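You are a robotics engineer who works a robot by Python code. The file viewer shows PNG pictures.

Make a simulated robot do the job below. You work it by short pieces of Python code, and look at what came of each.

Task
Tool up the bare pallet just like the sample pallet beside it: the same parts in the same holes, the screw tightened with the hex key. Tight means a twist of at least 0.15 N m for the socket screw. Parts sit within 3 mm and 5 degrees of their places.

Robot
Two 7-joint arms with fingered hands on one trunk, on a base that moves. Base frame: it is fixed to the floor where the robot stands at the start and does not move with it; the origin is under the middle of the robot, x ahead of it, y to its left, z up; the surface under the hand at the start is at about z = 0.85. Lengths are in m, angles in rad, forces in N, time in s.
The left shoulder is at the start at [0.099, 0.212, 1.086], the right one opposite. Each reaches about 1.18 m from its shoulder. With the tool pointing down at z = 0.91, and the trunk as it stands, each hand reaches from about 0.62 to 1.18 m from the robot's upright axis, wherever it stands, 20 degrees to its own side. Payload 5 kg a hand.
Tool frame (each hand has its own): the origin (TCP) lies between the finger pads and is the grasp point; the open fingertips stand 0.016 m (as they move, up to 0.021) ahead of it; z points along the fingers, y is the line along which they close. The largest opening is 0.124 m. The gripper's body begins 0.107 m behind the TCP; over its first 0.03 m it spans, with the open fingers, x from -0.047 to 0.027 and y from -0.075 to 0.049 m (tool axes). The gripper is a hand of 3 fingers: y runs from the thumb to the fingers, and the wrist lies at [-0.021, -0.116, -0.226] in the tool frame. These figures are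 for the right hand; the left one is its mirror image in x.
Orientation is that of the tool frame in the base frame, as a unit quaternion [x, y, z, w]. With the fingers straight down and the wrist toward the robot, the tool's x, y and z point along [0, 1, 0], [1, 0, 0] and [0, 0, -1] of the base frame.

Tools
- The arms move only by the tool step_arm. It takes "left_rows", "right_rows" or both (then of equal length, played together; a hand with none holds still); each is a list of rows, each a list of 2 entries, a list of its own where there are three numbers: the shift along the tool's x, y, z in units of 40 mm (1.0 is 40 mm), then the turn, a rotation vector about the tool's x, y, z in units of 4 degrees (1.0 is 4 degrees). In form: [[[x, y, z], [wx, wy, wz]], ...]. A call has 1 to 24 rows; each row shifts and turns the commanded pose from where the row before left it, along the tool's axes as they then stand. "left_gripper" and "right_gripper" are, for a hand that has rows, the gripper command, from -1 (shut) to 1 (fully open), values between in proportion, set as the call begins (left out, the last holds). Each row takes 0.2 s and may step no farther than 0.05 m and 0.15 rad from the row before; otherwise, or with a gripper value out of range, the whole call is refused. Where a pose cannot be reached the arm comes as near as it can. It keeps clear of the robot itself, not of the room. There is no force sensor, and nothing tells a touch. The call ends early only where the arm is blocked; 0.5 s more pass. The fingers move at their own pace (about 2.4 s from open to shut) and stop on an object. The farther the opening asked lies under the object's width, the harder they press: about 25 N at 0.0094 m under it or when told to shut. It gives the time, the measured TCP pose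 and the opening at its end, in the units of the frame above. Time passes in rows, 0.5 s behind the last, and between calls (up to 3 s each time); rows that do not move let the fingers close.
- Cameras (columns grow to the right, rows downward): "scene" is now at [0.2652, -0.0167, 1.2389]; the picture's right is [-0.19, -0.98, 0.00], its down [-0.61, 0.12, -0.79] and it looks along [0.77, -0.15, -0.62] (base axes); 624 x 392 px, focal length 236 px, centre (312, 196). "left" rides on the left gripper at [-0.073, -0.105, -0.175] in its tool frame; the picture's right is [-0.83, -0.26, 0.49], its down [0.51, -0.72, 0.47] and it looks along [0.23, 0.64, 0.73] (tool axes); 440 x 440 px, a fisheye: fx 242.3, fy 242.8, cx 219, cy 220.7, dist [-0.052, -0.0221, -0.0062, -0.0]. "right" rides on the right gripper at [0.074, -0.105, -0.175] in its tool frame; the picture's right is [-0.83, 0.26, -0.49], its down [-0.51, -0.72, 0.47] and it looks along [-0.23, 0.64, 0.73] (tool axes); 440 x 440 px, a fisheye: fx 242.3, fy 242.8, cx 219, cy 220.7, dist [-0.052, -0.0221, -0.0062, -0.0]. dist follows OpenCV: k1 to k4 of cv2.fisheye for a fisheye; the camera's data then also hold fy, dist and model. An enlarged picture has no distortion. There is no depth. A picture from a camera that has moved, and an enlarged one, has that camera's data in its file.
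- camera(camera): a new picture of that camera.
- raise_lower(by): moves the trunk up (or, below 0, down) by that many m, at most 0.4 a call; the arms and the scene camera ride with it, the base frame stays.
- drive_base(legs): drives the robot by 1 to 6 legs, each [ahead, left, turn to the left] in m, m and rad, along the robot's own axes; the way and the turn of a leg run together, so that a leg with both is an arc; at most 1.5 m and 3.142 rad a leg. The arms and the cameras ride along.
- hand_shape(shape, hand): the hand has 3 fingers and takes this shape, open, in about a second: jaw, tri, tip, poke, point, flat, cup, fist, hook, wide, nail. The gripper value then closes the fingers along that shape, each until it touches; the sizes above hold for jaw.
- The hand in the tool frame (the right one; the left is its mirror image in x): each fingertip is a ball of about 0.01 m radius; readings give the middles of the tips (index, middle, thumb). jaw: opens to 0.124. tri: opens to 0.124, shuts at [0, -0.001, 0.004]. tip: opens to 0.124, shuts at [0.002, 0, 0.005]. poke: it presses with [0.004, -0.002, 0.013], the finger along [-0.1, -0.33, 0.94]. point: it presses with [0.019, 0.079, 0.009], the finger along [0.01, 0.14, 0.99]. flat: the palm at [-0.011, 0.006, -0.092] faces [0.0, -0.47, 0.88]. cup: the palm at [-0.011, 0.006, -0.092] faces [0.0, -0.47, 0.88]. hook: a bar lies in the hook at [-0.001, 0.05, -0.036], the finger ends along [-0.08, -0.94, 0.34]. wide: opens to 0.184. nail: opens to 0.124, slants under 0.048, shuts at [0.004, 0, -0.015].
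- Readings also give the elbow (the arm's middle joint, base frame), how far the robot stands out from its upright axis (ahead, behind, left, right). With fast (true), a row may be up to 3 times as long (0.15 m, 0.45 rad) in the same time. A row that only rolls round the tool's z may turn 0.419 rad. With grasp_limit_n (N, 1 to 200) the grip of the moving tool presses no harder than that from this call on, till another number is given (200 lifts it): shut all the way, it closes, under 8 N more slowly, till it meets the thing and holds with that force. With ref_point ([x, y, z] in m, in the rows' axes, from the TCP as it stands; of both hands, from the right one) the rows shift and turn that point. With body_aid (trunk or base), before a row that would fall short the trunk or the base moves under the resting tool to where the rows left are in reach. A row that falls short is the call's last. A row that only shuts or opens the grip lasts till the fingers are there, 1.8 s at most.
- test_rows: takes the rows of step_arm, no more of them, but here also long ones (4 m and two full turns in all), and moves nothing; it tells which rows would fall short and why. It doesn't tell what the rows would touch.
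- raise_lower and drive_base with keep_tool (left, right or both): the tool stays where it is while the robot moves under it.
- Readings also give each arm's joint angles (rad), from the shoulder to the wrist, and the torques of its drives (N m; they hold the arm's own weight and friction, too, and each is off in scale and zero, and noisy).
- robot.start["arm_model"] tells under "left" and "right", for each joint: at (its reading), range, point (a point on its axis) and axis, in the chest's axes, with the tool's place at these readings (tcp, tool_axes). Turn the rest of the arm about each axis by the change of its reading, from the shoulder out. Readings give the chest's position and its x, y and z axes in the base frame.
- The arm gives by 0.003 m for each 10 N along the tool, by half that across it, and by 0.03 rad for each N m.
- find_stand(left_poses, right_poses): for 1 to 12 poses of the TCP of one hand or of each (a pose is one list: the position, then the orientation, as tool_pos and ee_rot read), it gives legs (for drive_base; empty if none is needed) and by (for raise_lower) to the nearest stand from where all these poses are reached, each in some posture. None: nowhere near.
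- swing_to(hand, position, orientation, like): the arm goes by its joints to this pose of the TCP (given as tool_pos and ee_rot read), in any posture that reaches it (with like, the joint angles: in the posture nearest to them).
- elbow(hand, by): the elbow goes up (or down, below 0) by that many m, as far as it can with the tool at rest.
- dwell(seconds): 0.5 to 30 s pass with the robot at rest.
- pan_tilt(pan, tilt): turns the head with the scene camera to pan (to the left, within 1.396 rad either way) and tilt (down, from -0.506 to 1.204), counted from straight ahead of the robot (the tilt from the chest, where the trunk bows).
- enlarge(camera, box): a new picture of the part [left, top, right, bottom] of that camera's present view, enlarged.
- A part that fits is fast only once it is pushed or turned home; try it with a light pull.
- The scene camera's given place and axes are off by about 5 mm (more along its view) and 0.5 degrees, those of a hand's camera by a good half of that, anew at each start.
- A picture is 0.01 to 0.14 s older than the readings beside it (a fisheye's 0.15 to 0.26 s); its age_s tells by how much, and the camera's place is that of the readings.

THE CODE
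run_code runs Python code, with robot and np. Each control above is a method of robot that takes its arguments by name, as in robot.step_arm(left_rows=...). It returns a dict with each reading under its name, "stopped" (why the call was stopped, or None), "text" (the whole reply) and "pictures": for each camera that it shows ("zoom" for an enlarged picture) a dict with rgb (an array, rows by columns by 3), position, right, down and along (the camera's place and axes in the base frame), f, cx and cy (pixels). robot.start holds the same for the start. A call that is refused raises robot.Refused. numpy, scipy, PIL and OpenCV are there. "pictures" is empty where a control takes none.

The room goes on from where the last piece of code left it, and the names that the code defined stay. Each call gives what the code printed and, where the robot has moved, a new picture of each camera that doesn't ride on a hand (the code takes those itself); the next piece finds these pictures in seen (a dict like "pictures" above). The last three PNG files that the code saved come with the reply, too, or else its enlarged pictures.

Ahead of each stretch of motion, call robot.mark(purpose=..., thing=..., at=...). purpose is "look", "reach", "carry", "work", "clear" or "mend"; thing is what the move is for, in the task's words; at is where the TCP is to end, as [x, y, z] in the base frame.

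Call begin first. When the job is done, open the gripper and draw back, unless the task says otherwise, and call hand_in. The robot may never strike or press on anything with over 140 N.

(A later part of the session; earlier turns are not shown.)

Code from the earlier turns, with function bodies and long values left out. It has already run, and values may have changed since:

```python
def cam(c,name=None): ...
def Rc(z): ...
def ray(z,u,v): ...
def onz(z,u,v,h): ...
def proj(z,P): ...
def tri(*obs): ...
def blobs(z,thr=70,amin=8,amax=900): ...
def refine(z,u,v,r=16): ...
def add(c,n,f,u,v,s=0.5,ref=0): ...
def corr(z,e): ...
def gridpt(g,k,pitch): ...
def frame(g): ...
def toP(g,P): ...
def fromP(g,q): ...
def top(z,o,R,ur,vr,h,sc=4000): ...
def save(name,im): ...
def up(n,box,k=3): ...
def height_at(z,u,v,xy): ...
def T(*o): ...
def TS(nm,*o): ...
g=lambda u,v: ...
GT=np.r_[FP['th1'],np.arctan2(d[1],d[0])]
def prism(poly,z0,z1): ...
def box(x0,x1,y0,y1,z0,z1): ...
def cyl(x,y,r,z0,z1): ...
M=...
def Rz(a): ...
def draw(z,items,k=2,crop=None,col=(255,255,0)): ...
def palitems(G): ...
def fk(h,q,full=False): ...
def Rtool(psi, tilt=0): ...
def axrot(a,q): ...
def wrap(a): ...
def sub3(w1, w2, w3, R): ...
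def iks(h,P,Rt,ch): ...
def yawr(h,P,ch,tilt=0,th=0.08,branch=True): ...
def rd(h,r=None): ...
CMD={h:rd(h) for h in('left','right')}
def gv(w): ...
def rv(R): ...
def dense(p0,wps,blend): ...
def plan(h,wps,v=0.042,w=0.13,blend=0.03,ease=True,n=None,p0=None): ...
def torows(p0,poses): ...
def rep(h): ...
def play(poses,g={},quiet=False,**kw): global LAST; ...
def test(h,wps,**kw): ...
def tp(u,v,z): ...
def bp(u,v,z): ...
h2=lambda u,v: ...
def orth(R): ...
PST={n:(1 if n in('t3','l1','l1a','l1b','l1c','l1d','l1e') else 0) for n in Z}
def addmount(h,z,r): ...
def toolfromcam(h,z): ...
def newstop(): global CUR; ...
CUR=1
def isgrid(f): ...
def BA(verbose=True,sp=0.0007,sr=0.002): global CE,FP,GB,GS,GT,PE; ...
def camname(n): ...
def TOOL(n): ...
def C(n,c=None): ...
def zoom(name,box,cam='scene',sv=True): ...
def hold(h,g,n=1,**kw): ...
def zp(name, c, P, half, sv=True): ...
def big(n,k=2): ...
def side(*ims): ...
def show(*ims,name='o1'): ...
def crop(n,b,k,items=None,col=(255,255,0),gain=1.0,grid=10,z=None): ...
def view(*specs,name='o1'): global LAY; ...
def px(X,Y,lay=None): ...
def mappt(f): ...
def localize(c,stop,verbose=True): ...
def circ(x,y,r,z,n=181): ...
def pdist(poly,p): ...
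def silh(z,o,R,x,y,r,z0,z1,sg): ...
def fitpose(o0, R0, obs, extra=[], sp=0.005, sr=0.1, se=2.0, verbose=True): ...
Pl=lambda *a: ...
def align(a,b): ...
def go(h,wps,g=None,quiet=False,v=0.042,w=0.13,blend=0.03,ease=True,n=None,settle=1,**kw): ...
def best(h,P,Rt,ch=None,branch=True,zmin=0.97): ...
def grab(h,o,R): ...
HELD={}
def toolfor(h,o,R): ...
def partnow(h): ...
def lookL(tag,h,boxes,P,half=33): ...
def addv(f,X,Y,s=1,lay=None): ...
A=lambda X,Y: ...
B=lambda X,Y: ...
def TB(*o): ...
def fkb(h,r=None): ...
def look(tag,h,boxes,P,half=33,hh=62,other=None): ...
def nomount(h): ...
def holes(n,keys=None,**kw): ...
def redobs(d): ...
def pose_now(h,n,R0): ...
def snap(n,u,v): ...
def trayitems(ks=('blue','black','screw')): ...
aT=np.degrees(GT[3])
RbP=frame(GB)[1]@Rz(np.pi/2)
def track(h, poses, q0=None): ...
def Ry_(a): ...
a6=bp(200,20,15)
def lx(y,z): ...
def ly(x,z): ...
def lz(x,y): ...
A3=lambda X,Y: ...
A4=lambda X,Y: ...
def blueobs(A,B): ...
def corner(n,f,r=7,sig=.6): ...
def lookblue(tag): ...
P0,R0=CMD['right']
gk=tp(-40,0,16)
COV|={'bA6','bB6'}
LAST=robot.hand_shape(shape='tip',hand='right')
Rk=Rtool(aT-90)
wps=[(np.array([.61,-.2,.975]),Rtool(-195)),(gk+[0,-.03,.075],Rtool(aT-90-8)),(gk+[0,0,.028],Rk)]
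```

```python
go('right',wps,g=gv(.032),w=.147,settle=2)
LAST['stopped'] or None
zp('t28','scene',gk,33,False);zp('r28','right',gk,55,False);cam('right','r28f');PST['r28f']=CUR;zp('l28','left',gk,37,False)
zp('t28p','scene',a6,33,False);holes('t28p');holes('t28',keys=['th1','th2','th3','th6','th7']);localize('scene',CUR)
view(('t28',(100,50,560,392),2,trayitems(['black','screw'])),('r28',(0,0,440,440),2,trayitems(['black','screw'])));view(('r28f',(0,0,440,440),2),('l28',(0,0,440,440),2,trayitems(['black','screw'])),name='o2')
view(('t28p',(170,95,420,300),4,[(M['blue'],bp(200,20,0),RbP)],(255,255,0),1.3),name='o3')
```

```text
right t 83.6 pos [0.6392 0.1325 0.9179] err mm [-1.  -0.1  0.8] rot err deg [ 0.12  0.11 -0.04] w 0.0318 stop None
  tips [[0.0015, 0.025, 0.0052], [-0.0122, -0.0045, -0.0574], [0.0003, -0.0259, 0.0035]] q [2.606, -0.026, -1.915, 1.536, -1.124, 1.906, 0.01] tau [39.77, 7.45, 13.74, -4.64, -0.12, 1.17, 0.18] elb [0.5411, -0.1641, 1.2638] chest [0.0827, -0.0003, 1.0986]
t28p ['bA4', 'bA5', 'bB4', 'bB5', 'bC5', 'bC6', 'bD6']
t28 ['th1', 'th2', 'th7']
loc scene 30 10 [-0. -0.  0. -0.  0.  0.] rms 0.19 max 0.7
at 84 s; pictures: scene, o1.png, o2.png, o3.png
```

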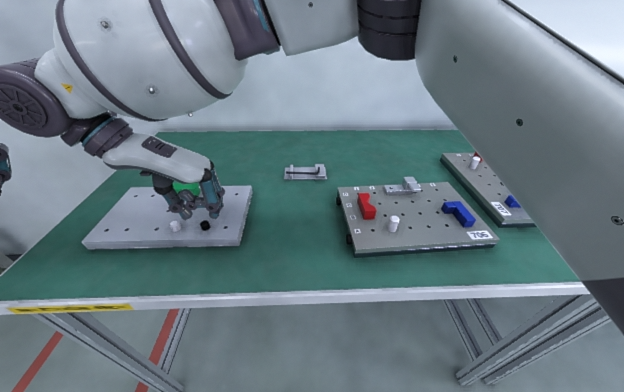

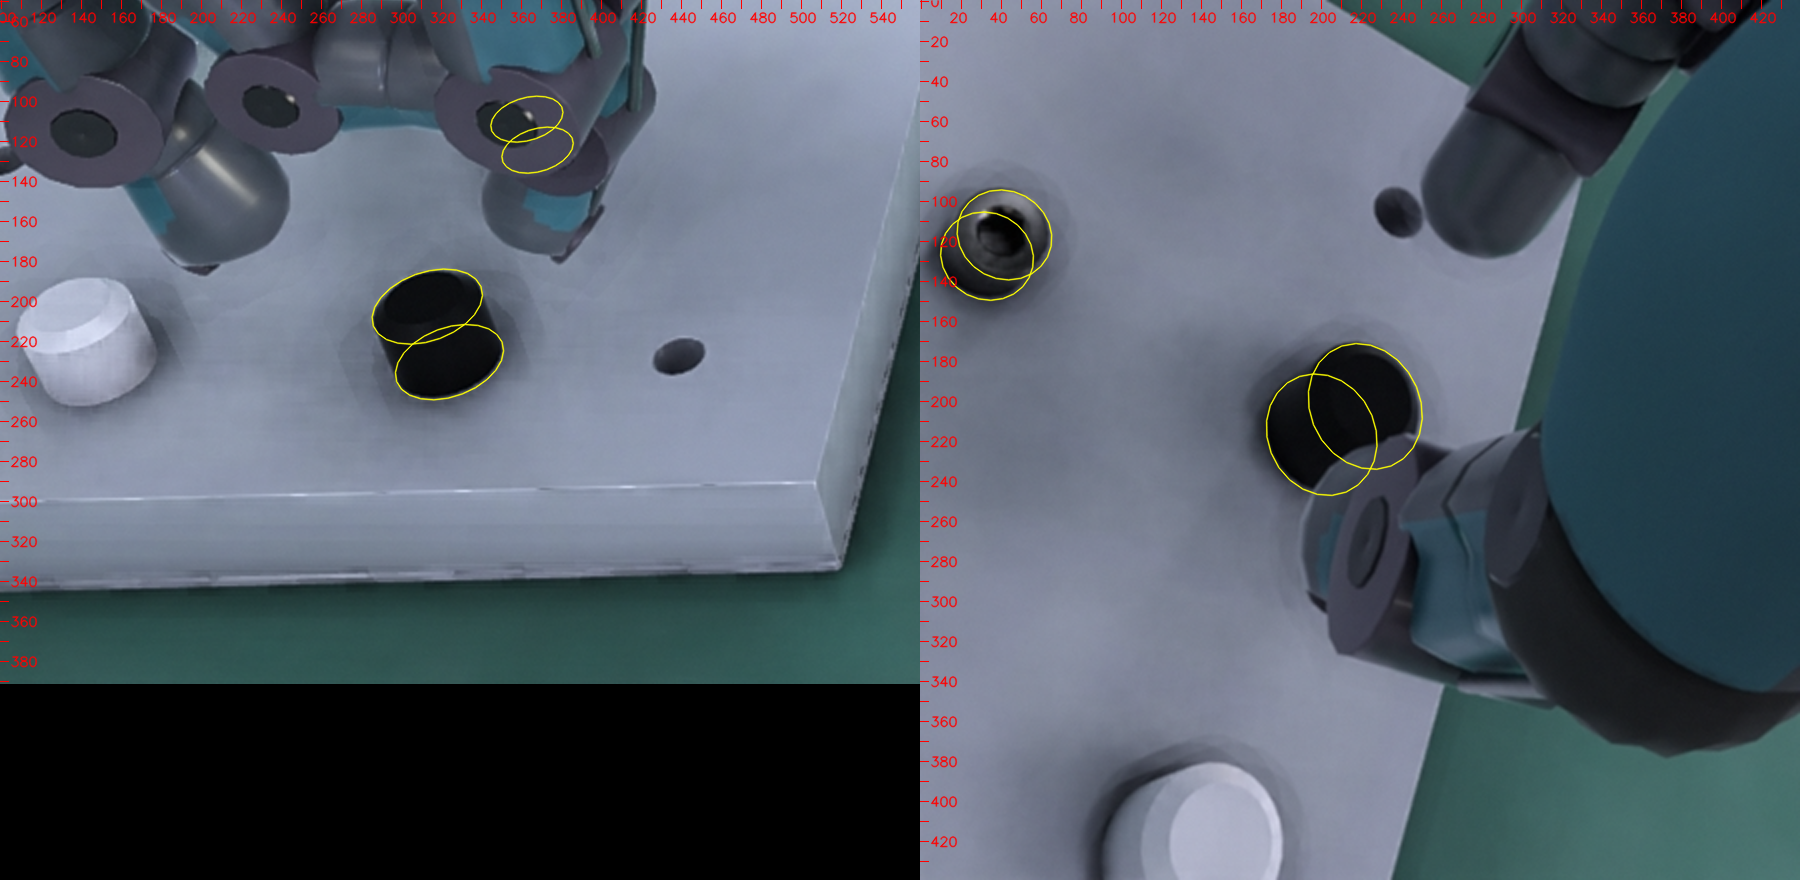

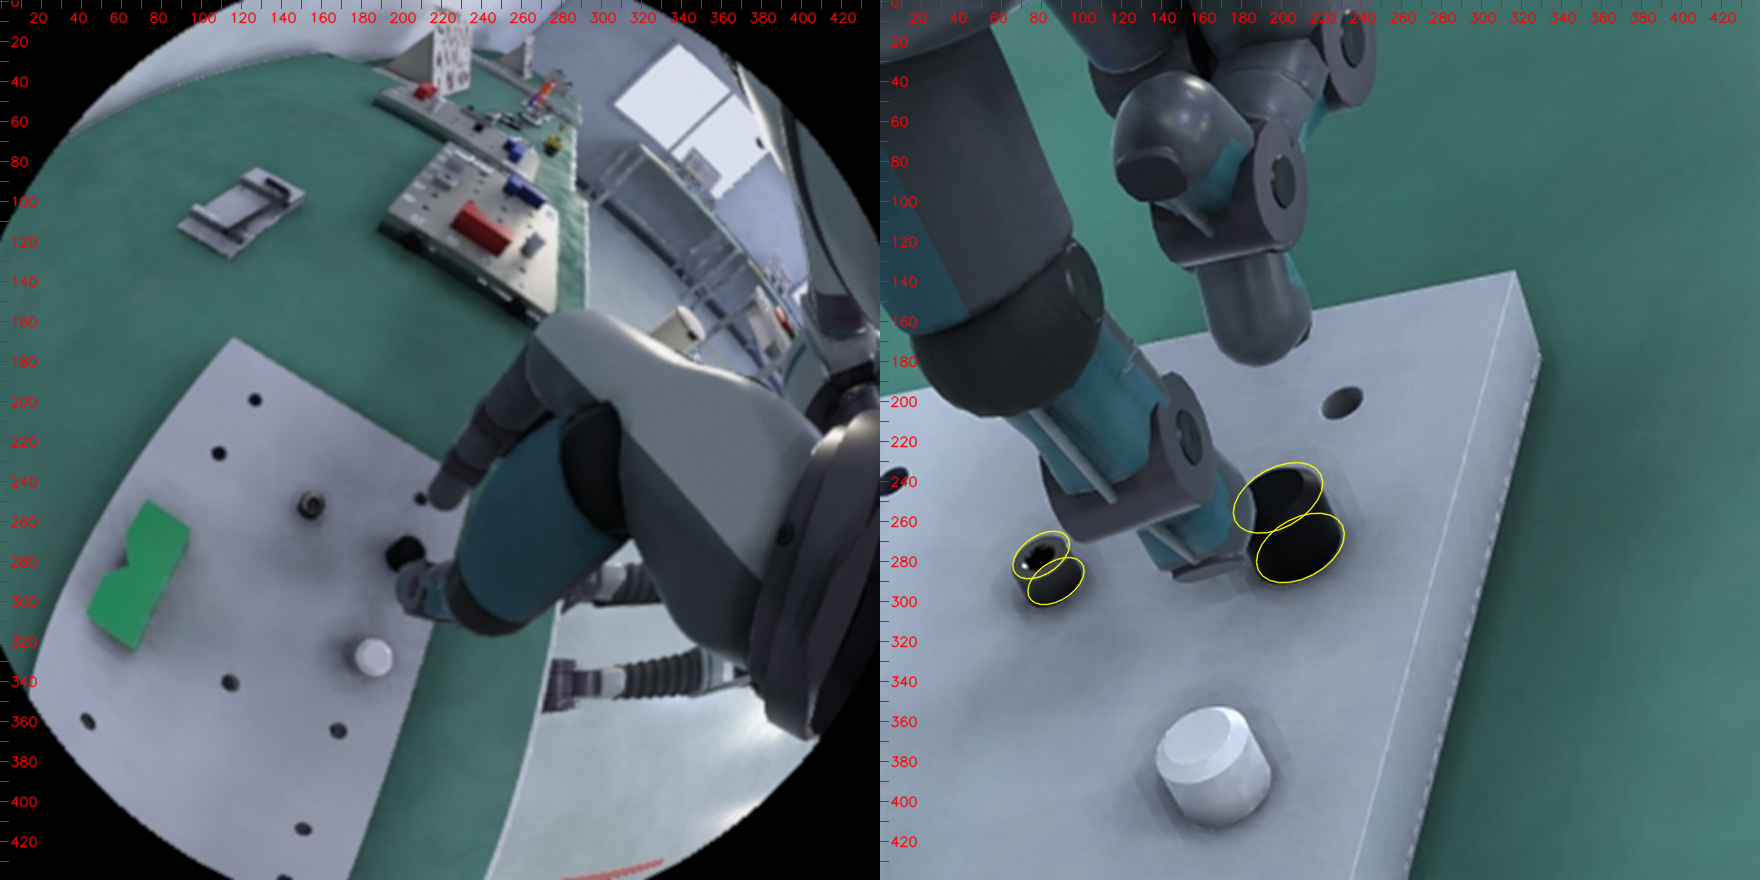

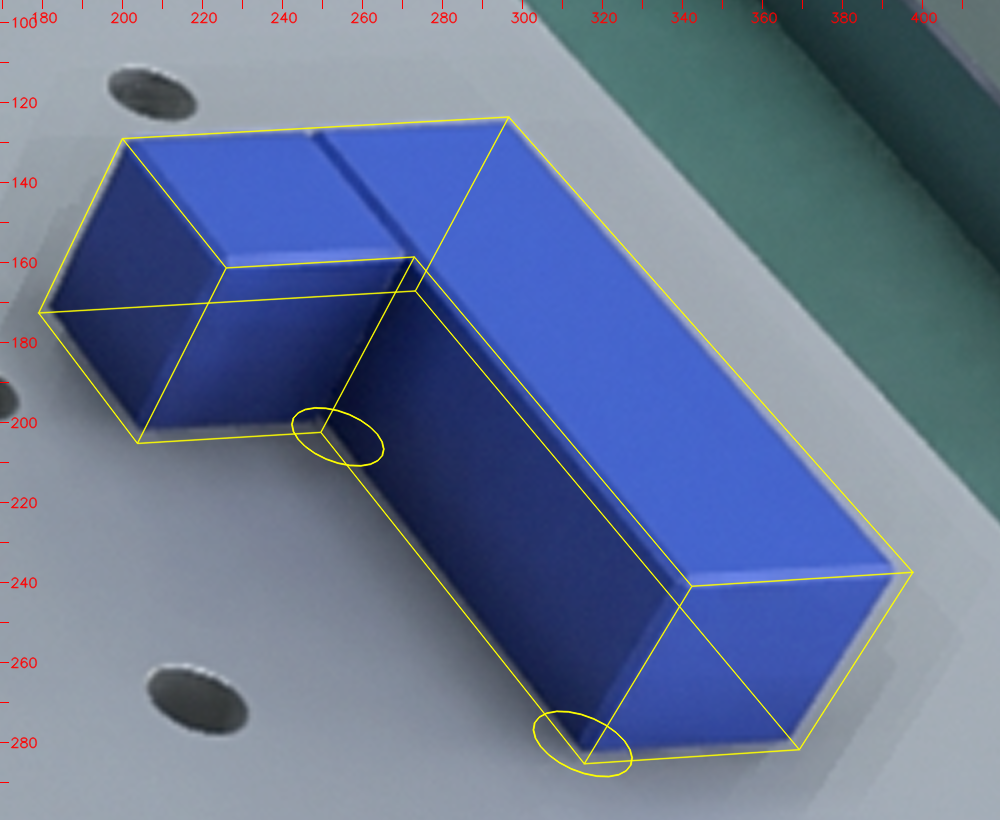

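```python
zoom('r28a',[90,170,230,300],'right',False);zoom('r28b',[95,300,205,410],'right',False)
holes('r28a',keys=['th1','th6','th7']);holes('r28b',keys=['th2','th3']);holes('r28',keys=['th1']);localize('right',CUR)
CMD['right']=TOOL('r28');print(CMD['right'][0],np.degrees(rv(CMD['right'][1]@Rk.T)))
M['black']=cyl(0,0,9,0,11.7)+cyl(0,0,6.5,14.2,14.2)+cyl(0,0,4,-9,-9)
gk=tp(-40.1,0,15.4)-Rk@[.001,-.0004,0]
robot.mark(purpose='reach',thing='black button',at=gk.tolist())
go('right',[(gk+[0,0,.015],Rk),(gk,Rk)],v=.009,blend=.006,settle=0,quiet=True)
hold('right',-1,grasp_limit_n=15);newstop()
zp('t29','scene',gk,33,False);zp('r29','right',gk-[0,0,.008],40,False);zp('l29','left',gk,36,False)
view(('t29',(200,100,450,300),3,trayitems(['black'])),('r29',(60,60,360,360),2,trayitems(['black'])),('l29',(80,80,360,360),2,trayitems(['black'])))
```

```text
r28a ['th1', 'th6', 'th7']
r28b ['th2', 'th3']
r28 ['th1']
loc right 30 6 [-0.3  0.3 -0.1 -0.6  1.4 -0.5] rms 0.26 max 0.5
[0.6401 0.134  0.9169] [ 0.0531  0.0707 -0.195 ]
right t 86.7 pos [0.6383 0.1319 0.8911] err mm [-0.8 -0.6  2.6] rot err deg [-0.11  0.01  0.42] w 0.0146 stop None
  tips [[0.0024, 0.0154, 0.0057], [-0.0137, -0.005, -0.064], [0.0007, -0.0172, 0.0031]] q [2.581, -0.033, -1.943, 1.55, -1.143, 1.871, 0.019] tau [36.45, 6.0, 13.21, -4.51, 0.1, 0.27, 0.12] elb [0.5461, -0.1612, 1.2515] chest [0.0823, 0.0005, 1.0982]
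at 87 s; pictures: scene, o1.png
```

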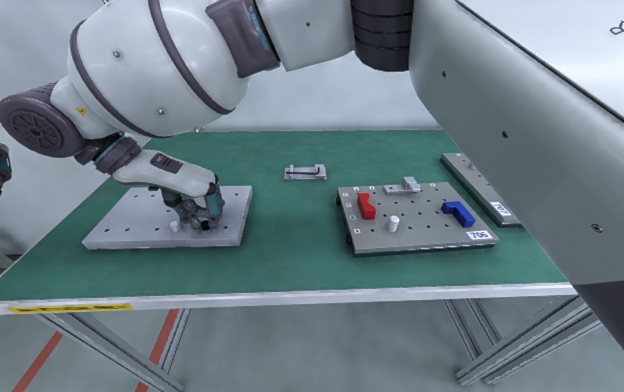

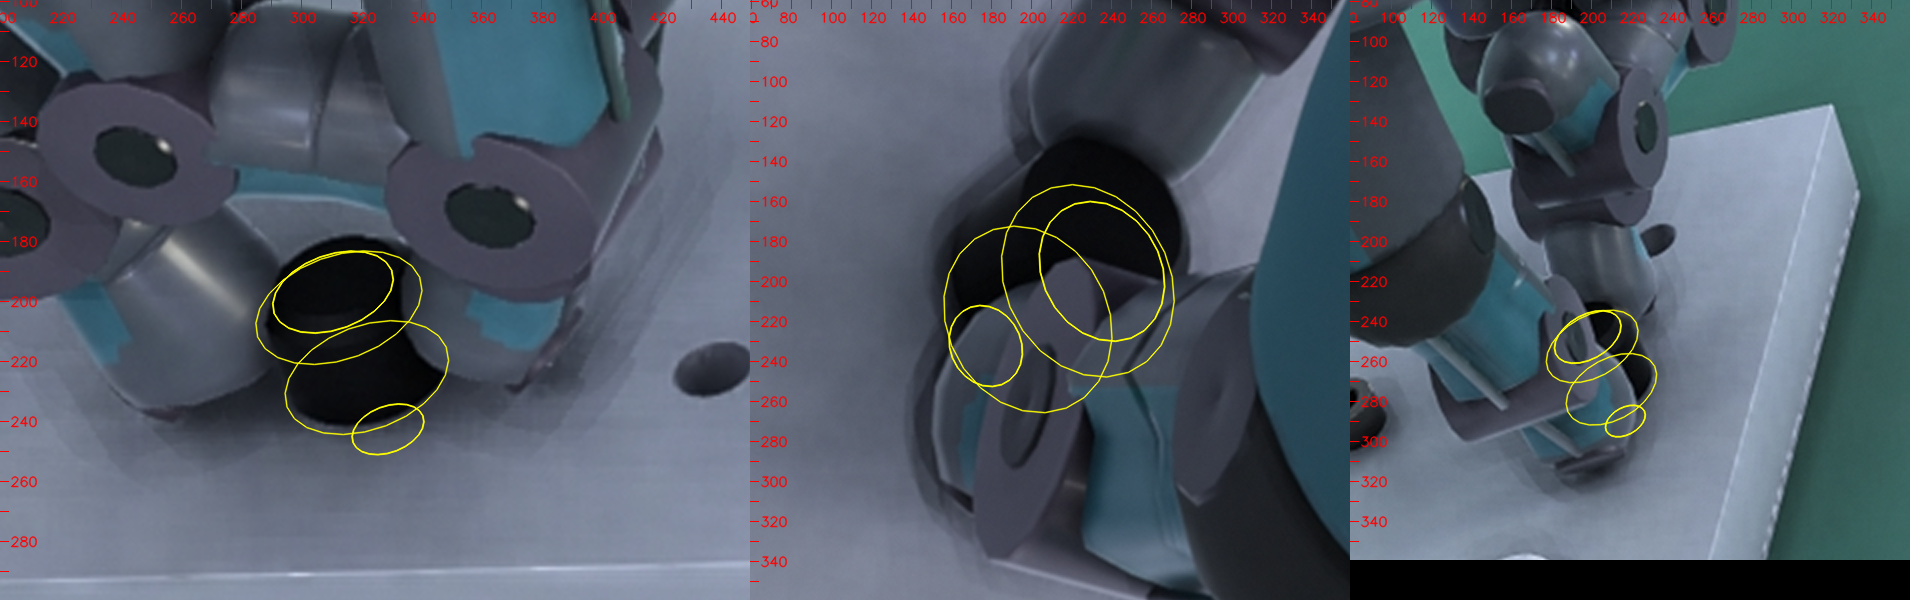

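```python
zoom('r29a',[70,150,210,290],'right',False);zoom('r29b',[70,300,190,420],'right',False)
holes('r29a',keys=['th1','th6','th7']);holes('r29b',keys=['th2','th3']);holes('t29',keys=['th1','th2','th3','th6','th7']);holes('l29',keys=['th1','th6','th7']);zoom('l29b',[215,175,295,255],'left',False);holes('l29b',keys=['th2','th3'])
for c in('right','scene','left'): localize(c,CUR)
print(TOOL('r29')[0],CMD['right'][0],np.degrees(rv(TOOL('r29')[1]@Rk.T)))
view(('t29',(220,150,400,260),6,trayitems(['black']),(255,255,0),2),('r29',(130,90,330,330),4,trayitems(['black']),(255,255,0),2))
```

```text
r29a ['th6', 'th7']
r29b ['th2', 'th3']
t29 ['th1', 'th2', 'th3', 'th7']
l29 []
l29b ['th2', 'th3']
loc right 32 4 [-1.5  2.  -1.5  0.1  1.  -1.9] rms 0.25 max 0.5
loc scene 32 4 [-0.  -0.   0.1  0.   0.  -0.1] rms 0.22 max 0.5
loc left 32 2 [-0.3 -0.2  0.1 -0.9  0.4 -0.6] rms 0.16 max 0.2
[0.6379 0.1326 0.8906] [0.6391 0.1325 0.8885] [-0.0352 -0.0054  0.243 ]
at 87 s; pictures: o1.png
```

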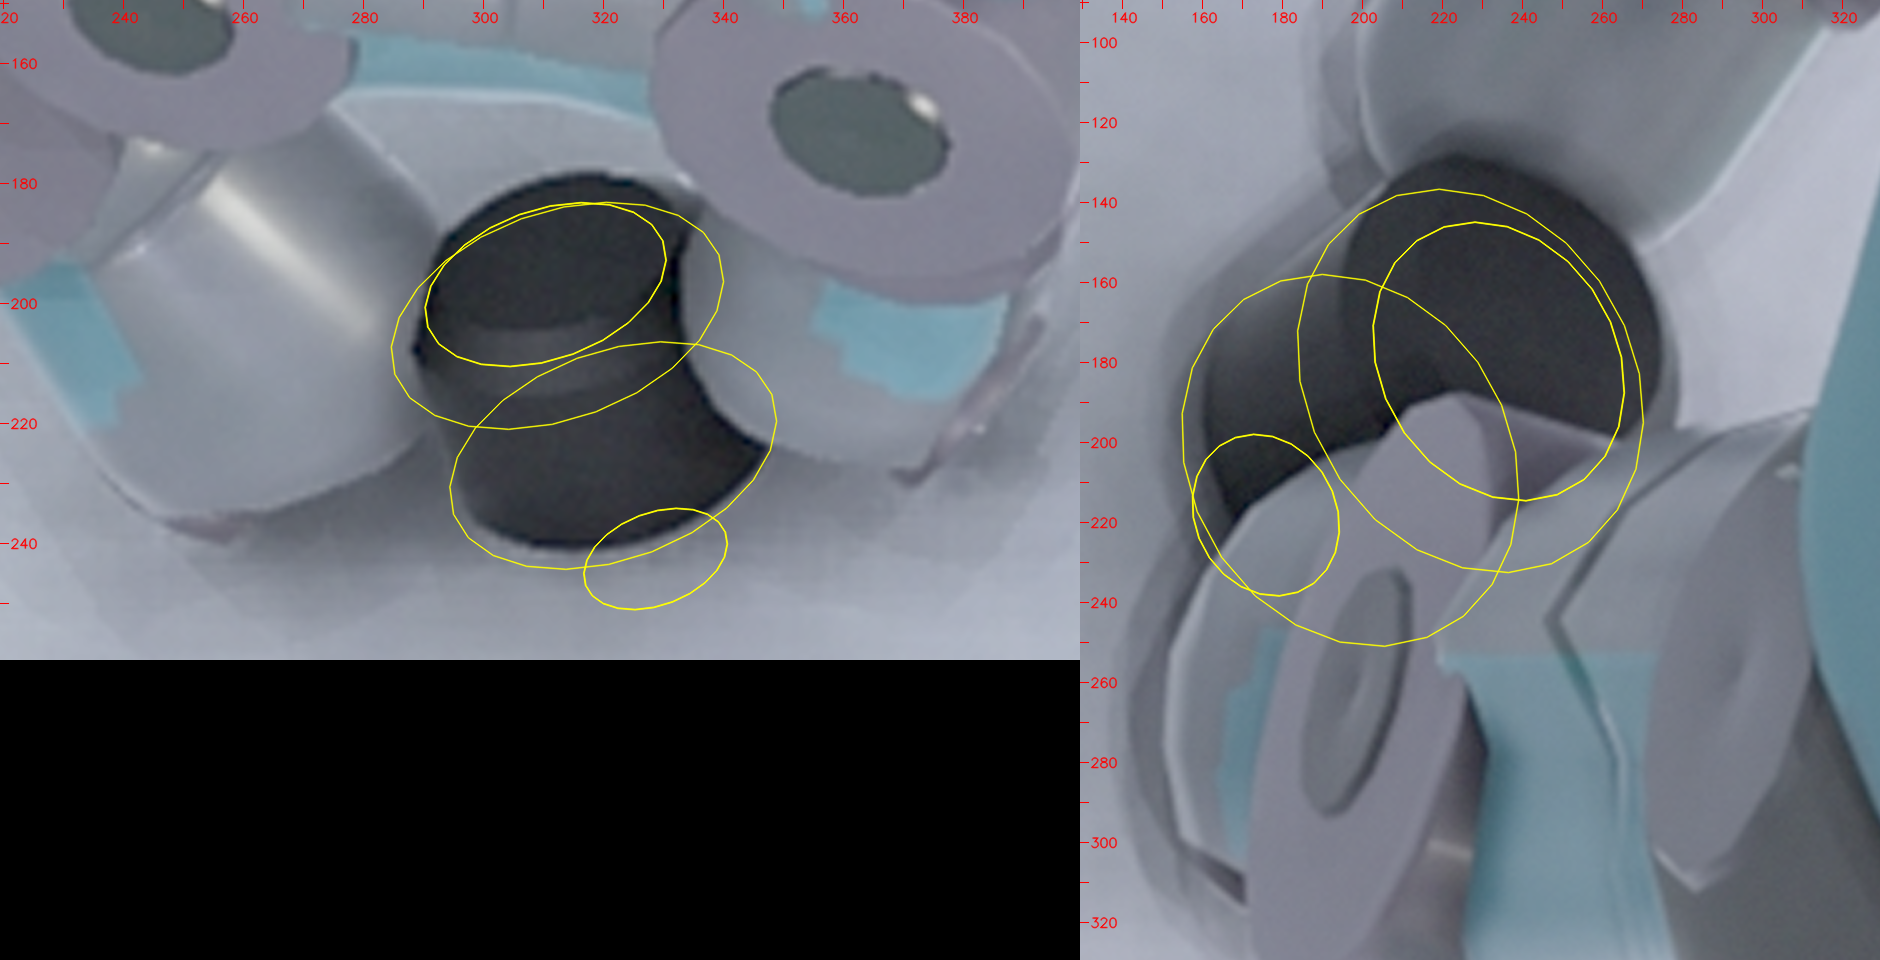

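```python
Pt,Rt=TOOL('r29');HELD['right']=((tp(-39.7,0,1.8)-Pt)@Rt,Rt.T@frame(GT)[1])
CMD['right']=(np.r_[Pt[:2],CMD['right'][0][2]+.0005],Rk)
RkP=frame(GB)[1]
Pd,Rd=toolfor('right',bp(120,40,0),RkP)
P0,R0=CMD['right']
ps=[(P0+[0,0,d],R0) for d in(.003,.008,.015)]
ps+=plan('right',[(P0+[0,0,.07],R0),(Pd+[0,.01,.075],Rd),(Pd+[0,0,.019],Rd)],p0=ps[-1],blend=.035)
print(len(ps))
r=robot.test_rows(right_rows=torows(CMD['right'],ps[:23]+[(Pd,Rd)]));print(r['text'])
if 'every row is in reach' in r['text']:
    robot.mark(purpose='carry',thing='black button',at=Pd.tolist())
    ps+=[ps[-1]]*3
    play({'right':ps});newstop()
    b4=bp(120,40,15)
    look('30','right',[[100,160,220,280],[90,270,210,390]],b4);cam('right','r30f');PST['r30f']=CUR
    o,R=pose_now('right','r30',RkP);it=[(M['black'],o,R)]
    view(('t30',(0,0,624,392),2,it));view(('r30',(0,0,440,440),2,it),('r30f',(0,0,440,440),2),name='o2')
```

```text
18
every row is in reach
right fingertips at the last pose, as now bent (base frame): [[0.594, -0.344, 0.888], [0.58, -0.323, 0.957], [0.594, -0.312, 0.89]]
right t 91.1 pos [ 0.5925 -0.3301  0.9134] err mm [ 3.1 -3.1  1. ] rot err deg [0.15 0.   0.08] w 0.0145 stop None
  tips [[0.0024, 0.0154, 0.0057], [-0.0125, -0.0032, -0.0697], [0.0007, -0.0172, 0.0031]] q [2.78, 0.951, -2.135, 2.189, -1.569, 1.932, -0.37] tau [29.93, -10.9, 14.31, -3.04, -0.44, 1.13, 0.23] elb [0.3605, -0.5859, 1.2373] chest [0.0821, 0.0005, 1.0999]
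r30 ['bA3', 'bB3', 'bC3', 'bC4', 'bC5']
r30a ['bC4', 'bC5', 'bC6', 'bD6']
r30b ['bA1', 'bB2', 'bB3', 'bC3', 'bD1', 'bD2']
t30 ['bA1', 'bA3', 'bA4', 'bA5', 'bB2', 'bB3', 'bB4', 'bB5', 'bC2', 'bC3', 'bC6', 'bD2']
loc right 33 15 [-1.  -0.1 -1.  -1.5 -0.6 -0.6] rms 0.3 max 0.9
loc scene 33 12 [ 0. -0. -0. -0.  0.  0.] rms 0.15 max 0.3
tool vs cmd [ 2.8 -1.1  0.9] [ 0.15 -0.03  0.14]
part [120.8  42.9  19.9] rot(u,v,z) [0.02 0.15 0.14]
at 91 s; pictures: scene, r30f.png, o1.png, o2.png
```

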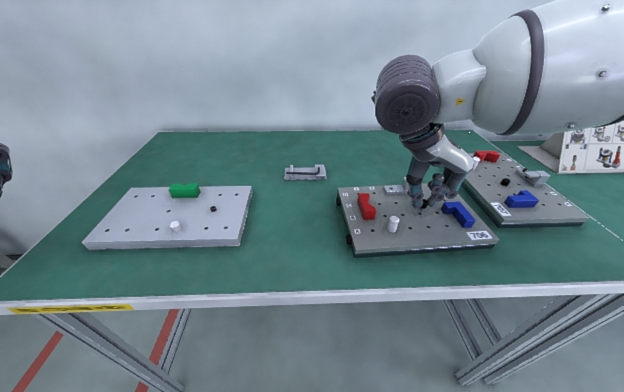

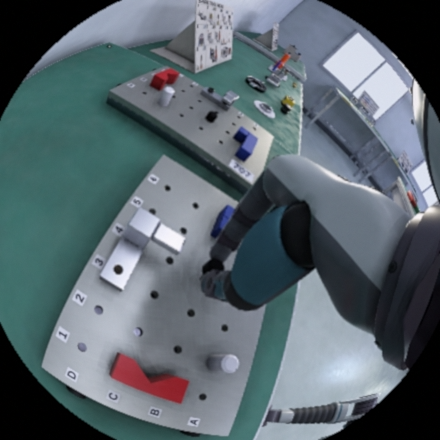

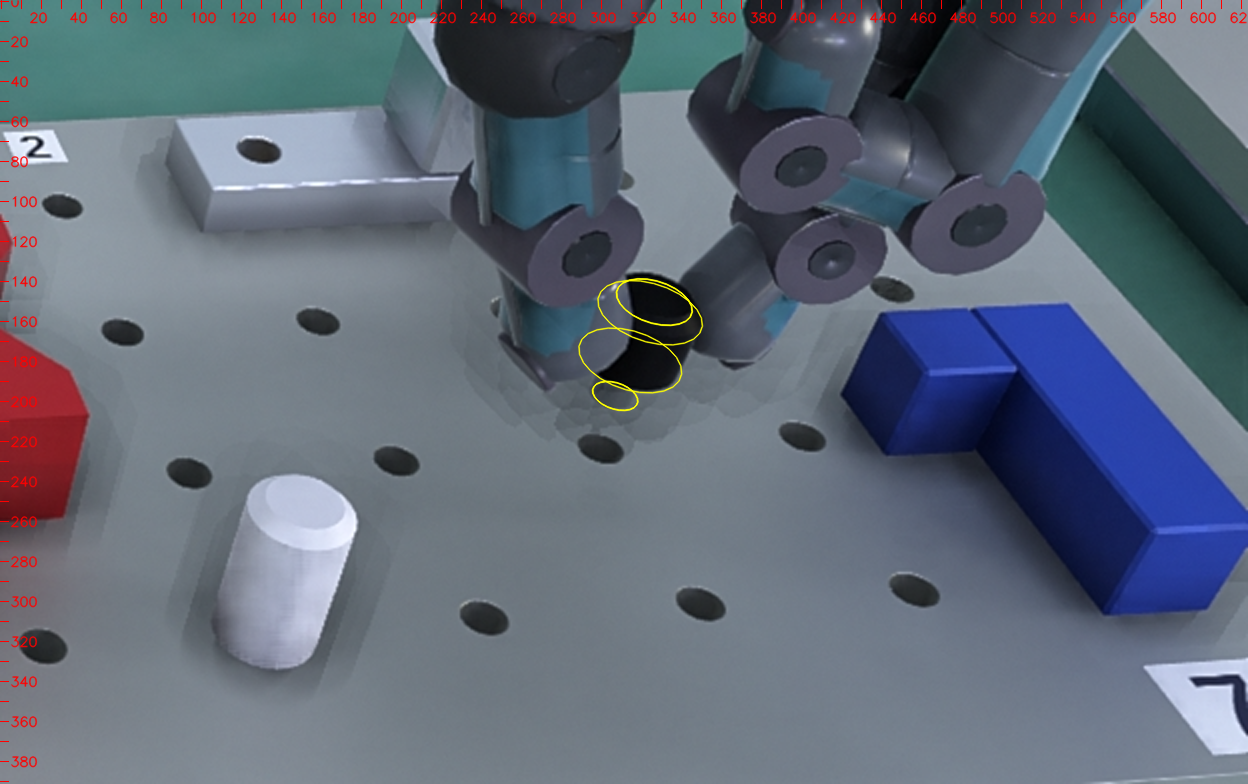

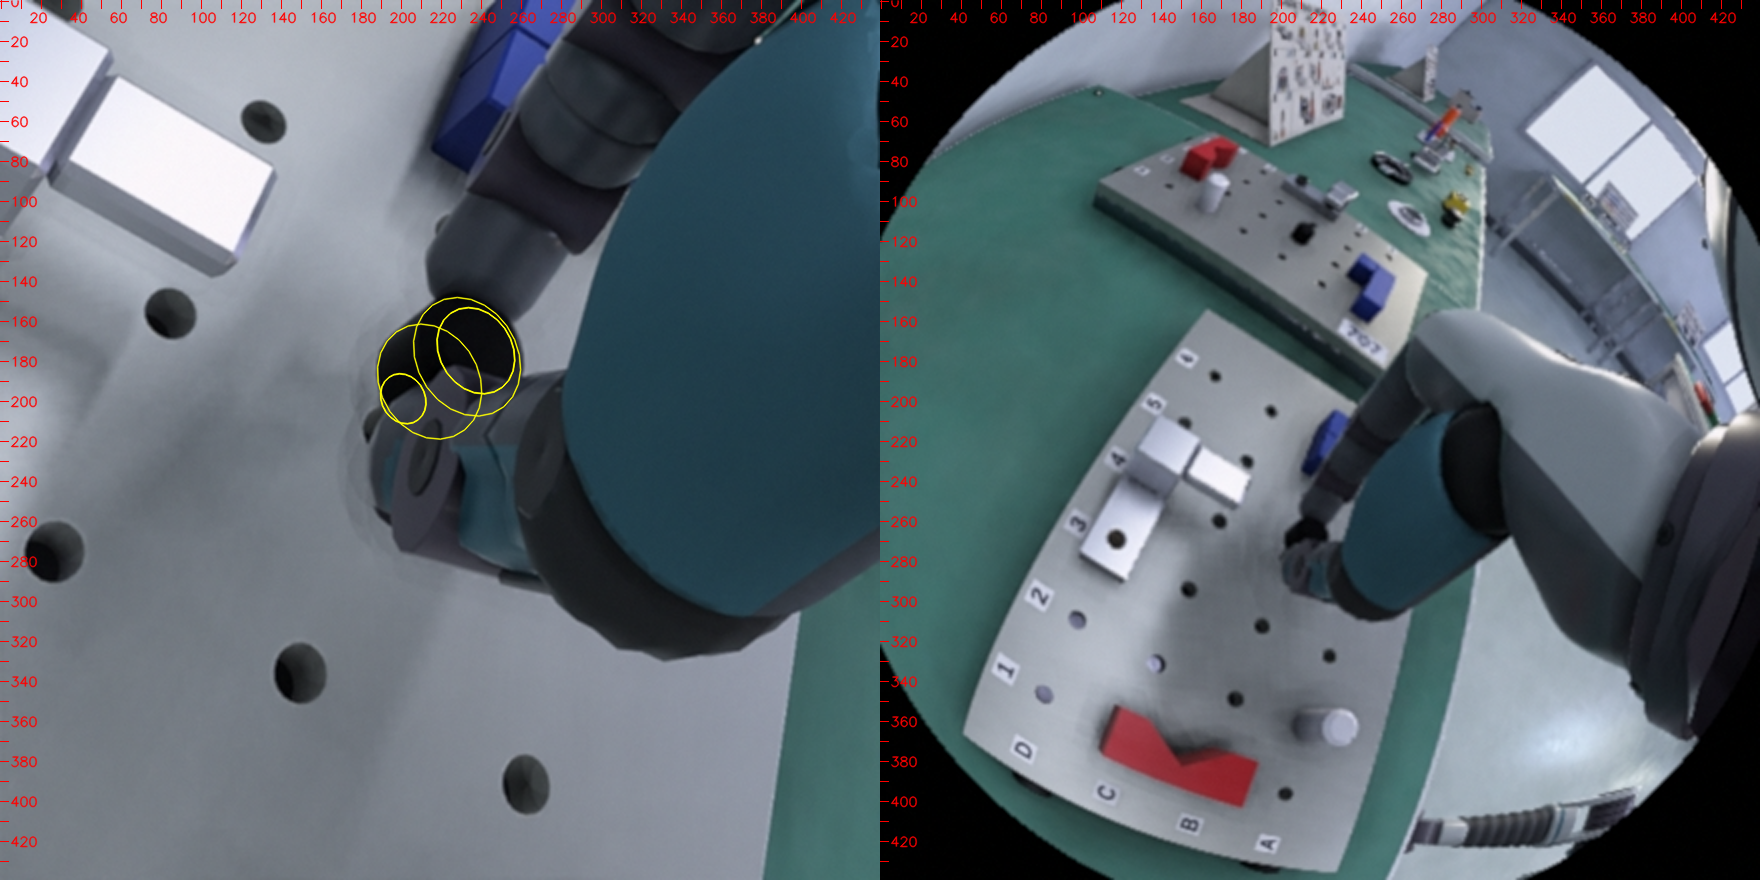

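```python
zoom('r30c',[180,232,254,306],'right',False)
view(('t30',(280,125,365,235),9,None,None,2.2),('r30c',(110,120,290,300),6,None,None,2.4))
```

```text
at 91 s; pictures: o1.png
```

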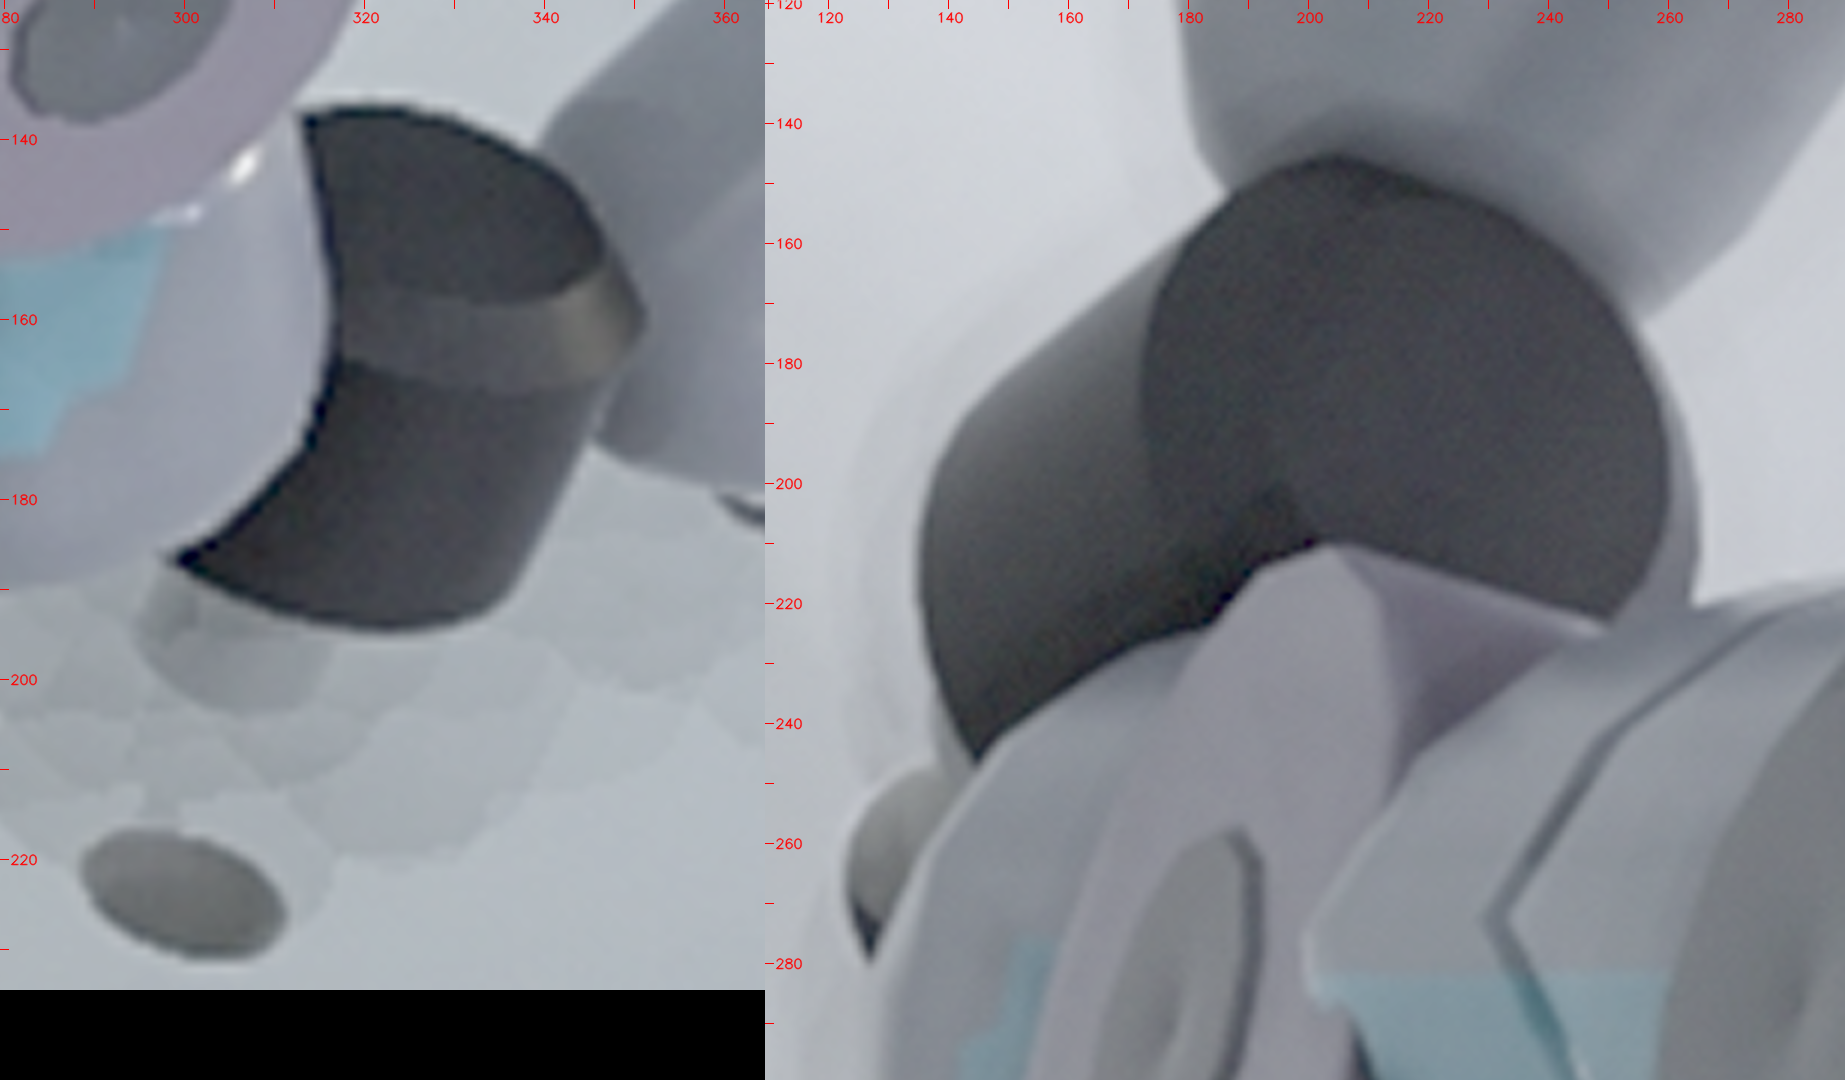

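```python
obs=[(lambda e:('c',0,0,e[0],e[1]),Pl((310,112),(380,100),(460,117),(540,155),(592,215),(600,260),(560,295),(500,303),(420,292),(1668,470),(1655,565),(1615,615),(1630,325),(1560,245))),
(lambda e:('c',0,0,e[3],e[2]),Pl((648,320),(610,378),(520,394),(430,385),(350,360),(1140,380),(1152,295),(1200,220),(1270,170),(1702,530),(1690,440))),
(lambda e:('c',0,0,e[3],0),Pl((190,577),(280,617),(380,635),(460,625),(505,602),(965,415),(930,480),(917,570),(930,670),(972,762))),
(lambda e:('s',0,0,e[3],0,12,1),Pl((585,455),(545,530))),(lambda e:('s',0,0,e[3],0,12,-1),Pl((1150,260),(1030,355))),
(('c',0,0,4,-9),Pl((138,640),(180,695),(255,714),(315,690)))]
o,R,ex=fitpose(bp(121,43,20),np.eye(3),obs,[6.5,14.2,11.7,9],se=.7)
print(toP(GB,o)*1000,R[:,2]@frame(GB)[1],toP(GB,o+R@[0,0,-.01])*1000)
BLK=ex.copy();M['black']=cyl(0,0,ex[3],0,ex[2])+cyl(0,0,ex[0],ex[1],ex[1])+cyl(0,0,4,-9,-9)
it=[(M['black'],o,R)]
view(('t30',(280,125,365,235),9,it,(255,255,0),2.2),('r30c',(110,120,290,300),6,it,(255,255,0),2.4))
```

```text
fit o [ 0.5948 -0.3279  0.8979] d mm [0.3 0.5 0.2] rot deg [ 3.2 -0.6 -1.3] ex [ 6.4 15.4 12.9  9. ] sd [0.07 0.15 0.16] [0.7 0.4 5.8] 
 res [-0.1  0.1  0.4  0.4  1.   0.8  0.4  0.1 -0.6  0.5 -0.2  0.1 -1.3 -1.9  0.6 -0.1  0.1 -0.2 -0.4  0.4 -0.5 -0.2 -0.4 -0.1 -0.4 -0.7 -0.6 -0.3  0.1
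  0.3 -0.  -0.1  0.3  0.1  0.4  0.5  0.7 -0.1  0.   0.5 -0.9 -0.3  0.8]
[120.4762  43.236   20.1683] [ 0.0569 -0.0043  0.9984] [119.9075  43.2785  10.1846]
at 91 s; pictures: o1.png
```

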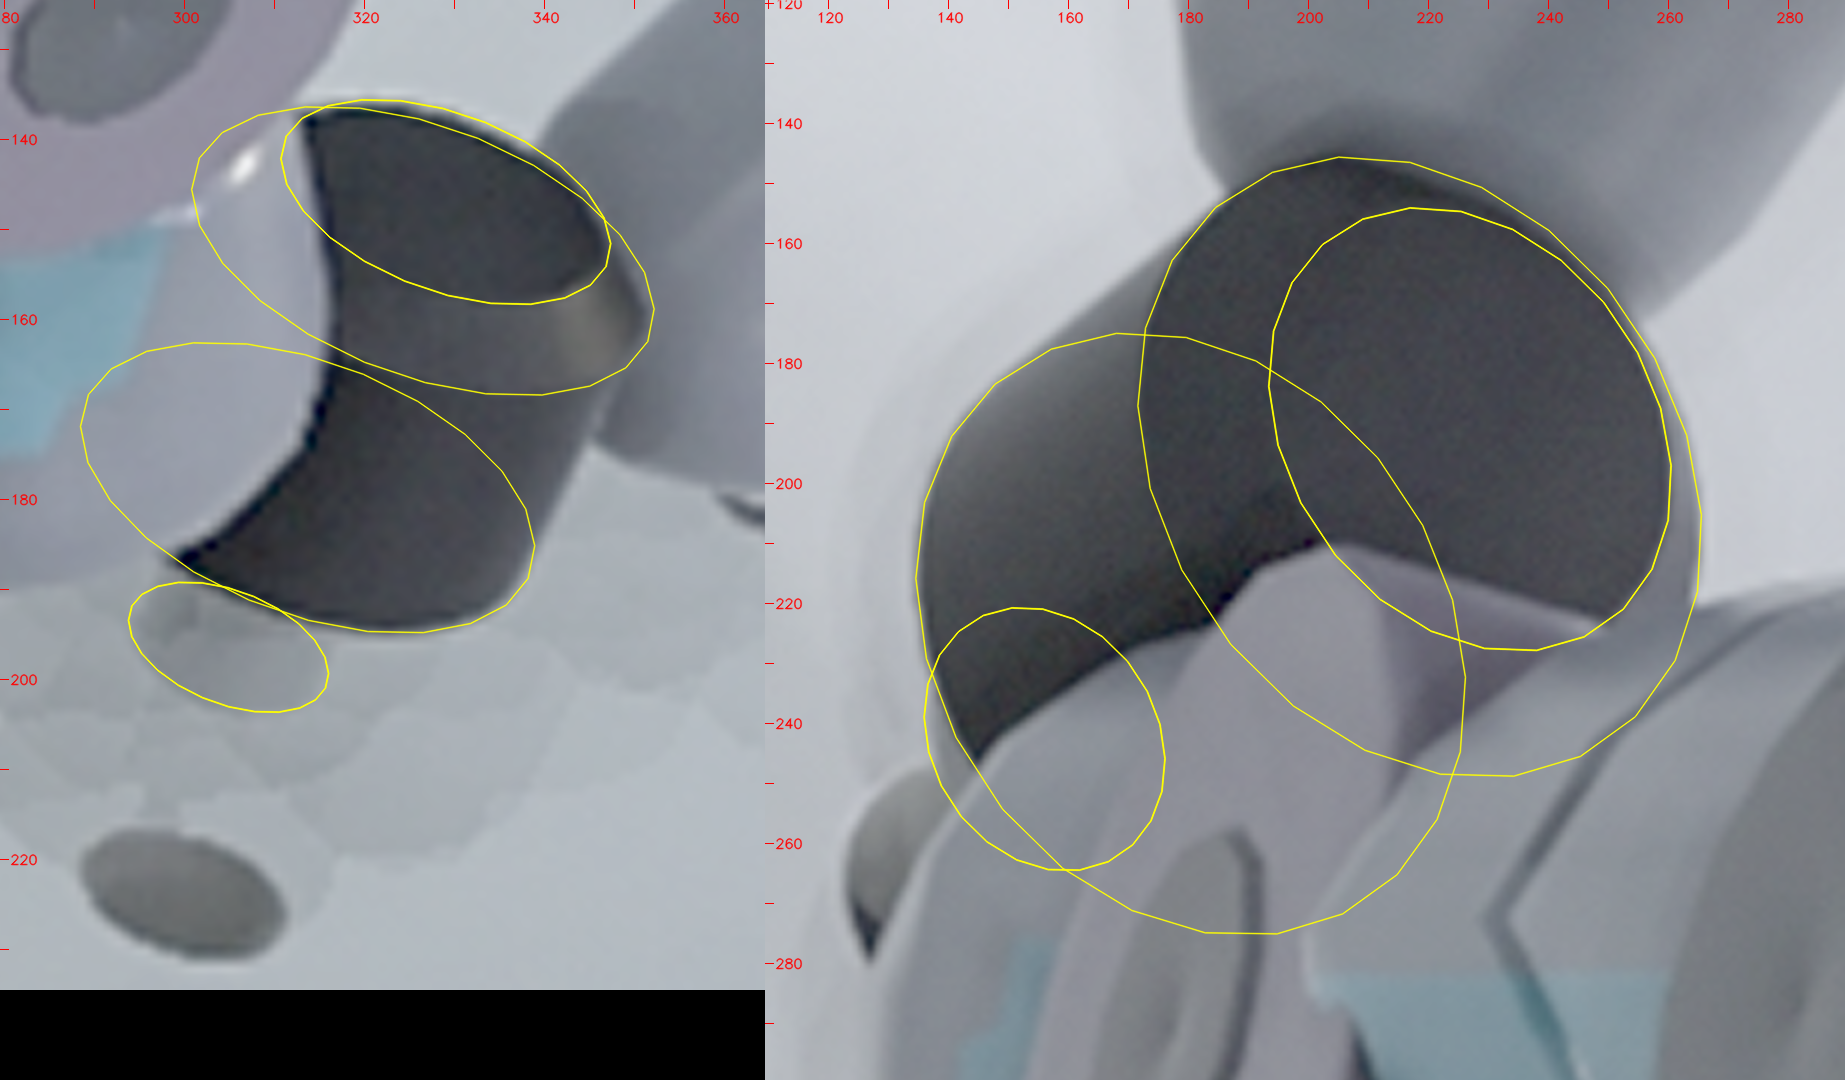

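```python
CMD['right']=TOOL('r30');grab('right',o,R);Rv=align(R[:,2],np.array([0,0,1.]))@R
p0=CMD['right'];ps=plan('right',[toolfor('right',bp(120,40,12.3),Rv)],n=3,ease=False)
play({'right':ps+[ps[-1]]*2});newstop()
look('31','right',[[100,160,220,280],[90,270,210,390]],b4);zoom('r31c',[180,232,254,306],'right',False)
o,R=pose_now('right','r31',Rv);it=[(M['black'],o,R)]
view(('t31',(275,135,360,245),9,it,(255,255,0),2.2),('r31c',(110,120,290,300),6,it,(255,255,0),2.4))
```

```text
right t 92.2 pos [ 0.5905 -0.3282  0.9054] err mm [ 1.3 -1.8 -0. ] rot err deg [-0.2  -0.04  0.17] w 0.0145 stop None
  tips [[0.0024, 0.0154, 0.0057], [-0.0125, -0.0032, -0.0697], [0.0007, -0.0172, 0.0031]] q [2.761, 0.913, -2.15, 2.192, -1.581, 1.958, -0.335] tau [29.14, -8.51, 14.0, -1.97, -0.53, 1.14, 0.16] elb [0.3775, -0.5746, 1.2389] chest [0.082, 0.0004, 1.0999]
r31 ['bA3', 'bB3', 'bC4']
r31a ['bC4', 'bC6', 'bD6']
r31b ['bA1', 'bB2', 'bB3', 'bC3', 'bD1', 'bD2']
t31 ['bA1', 'bA3', 'bA4', 'bA5', 'bB2', 'bB3', 'bB5', 'bC2', 'bC3', 'bD2']
loc right 34 12 [-0.9  1.5 -0.8 -2.1 -0.7 -1.2] rms 0.28 max 0.6
loc scene 34 10 [ 0.  0. -0.  0. -0.  0.] rms 0.12 max 0.2
tool vs cmd [ 0.7  0.  -1. ] [-0.25  0.07 -0.01]
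part [120.   40.7  11.3] rot(u,v,z) [-0.05 -0.25 -0.01]
at 92 s; pictures: scene, o1.png
```

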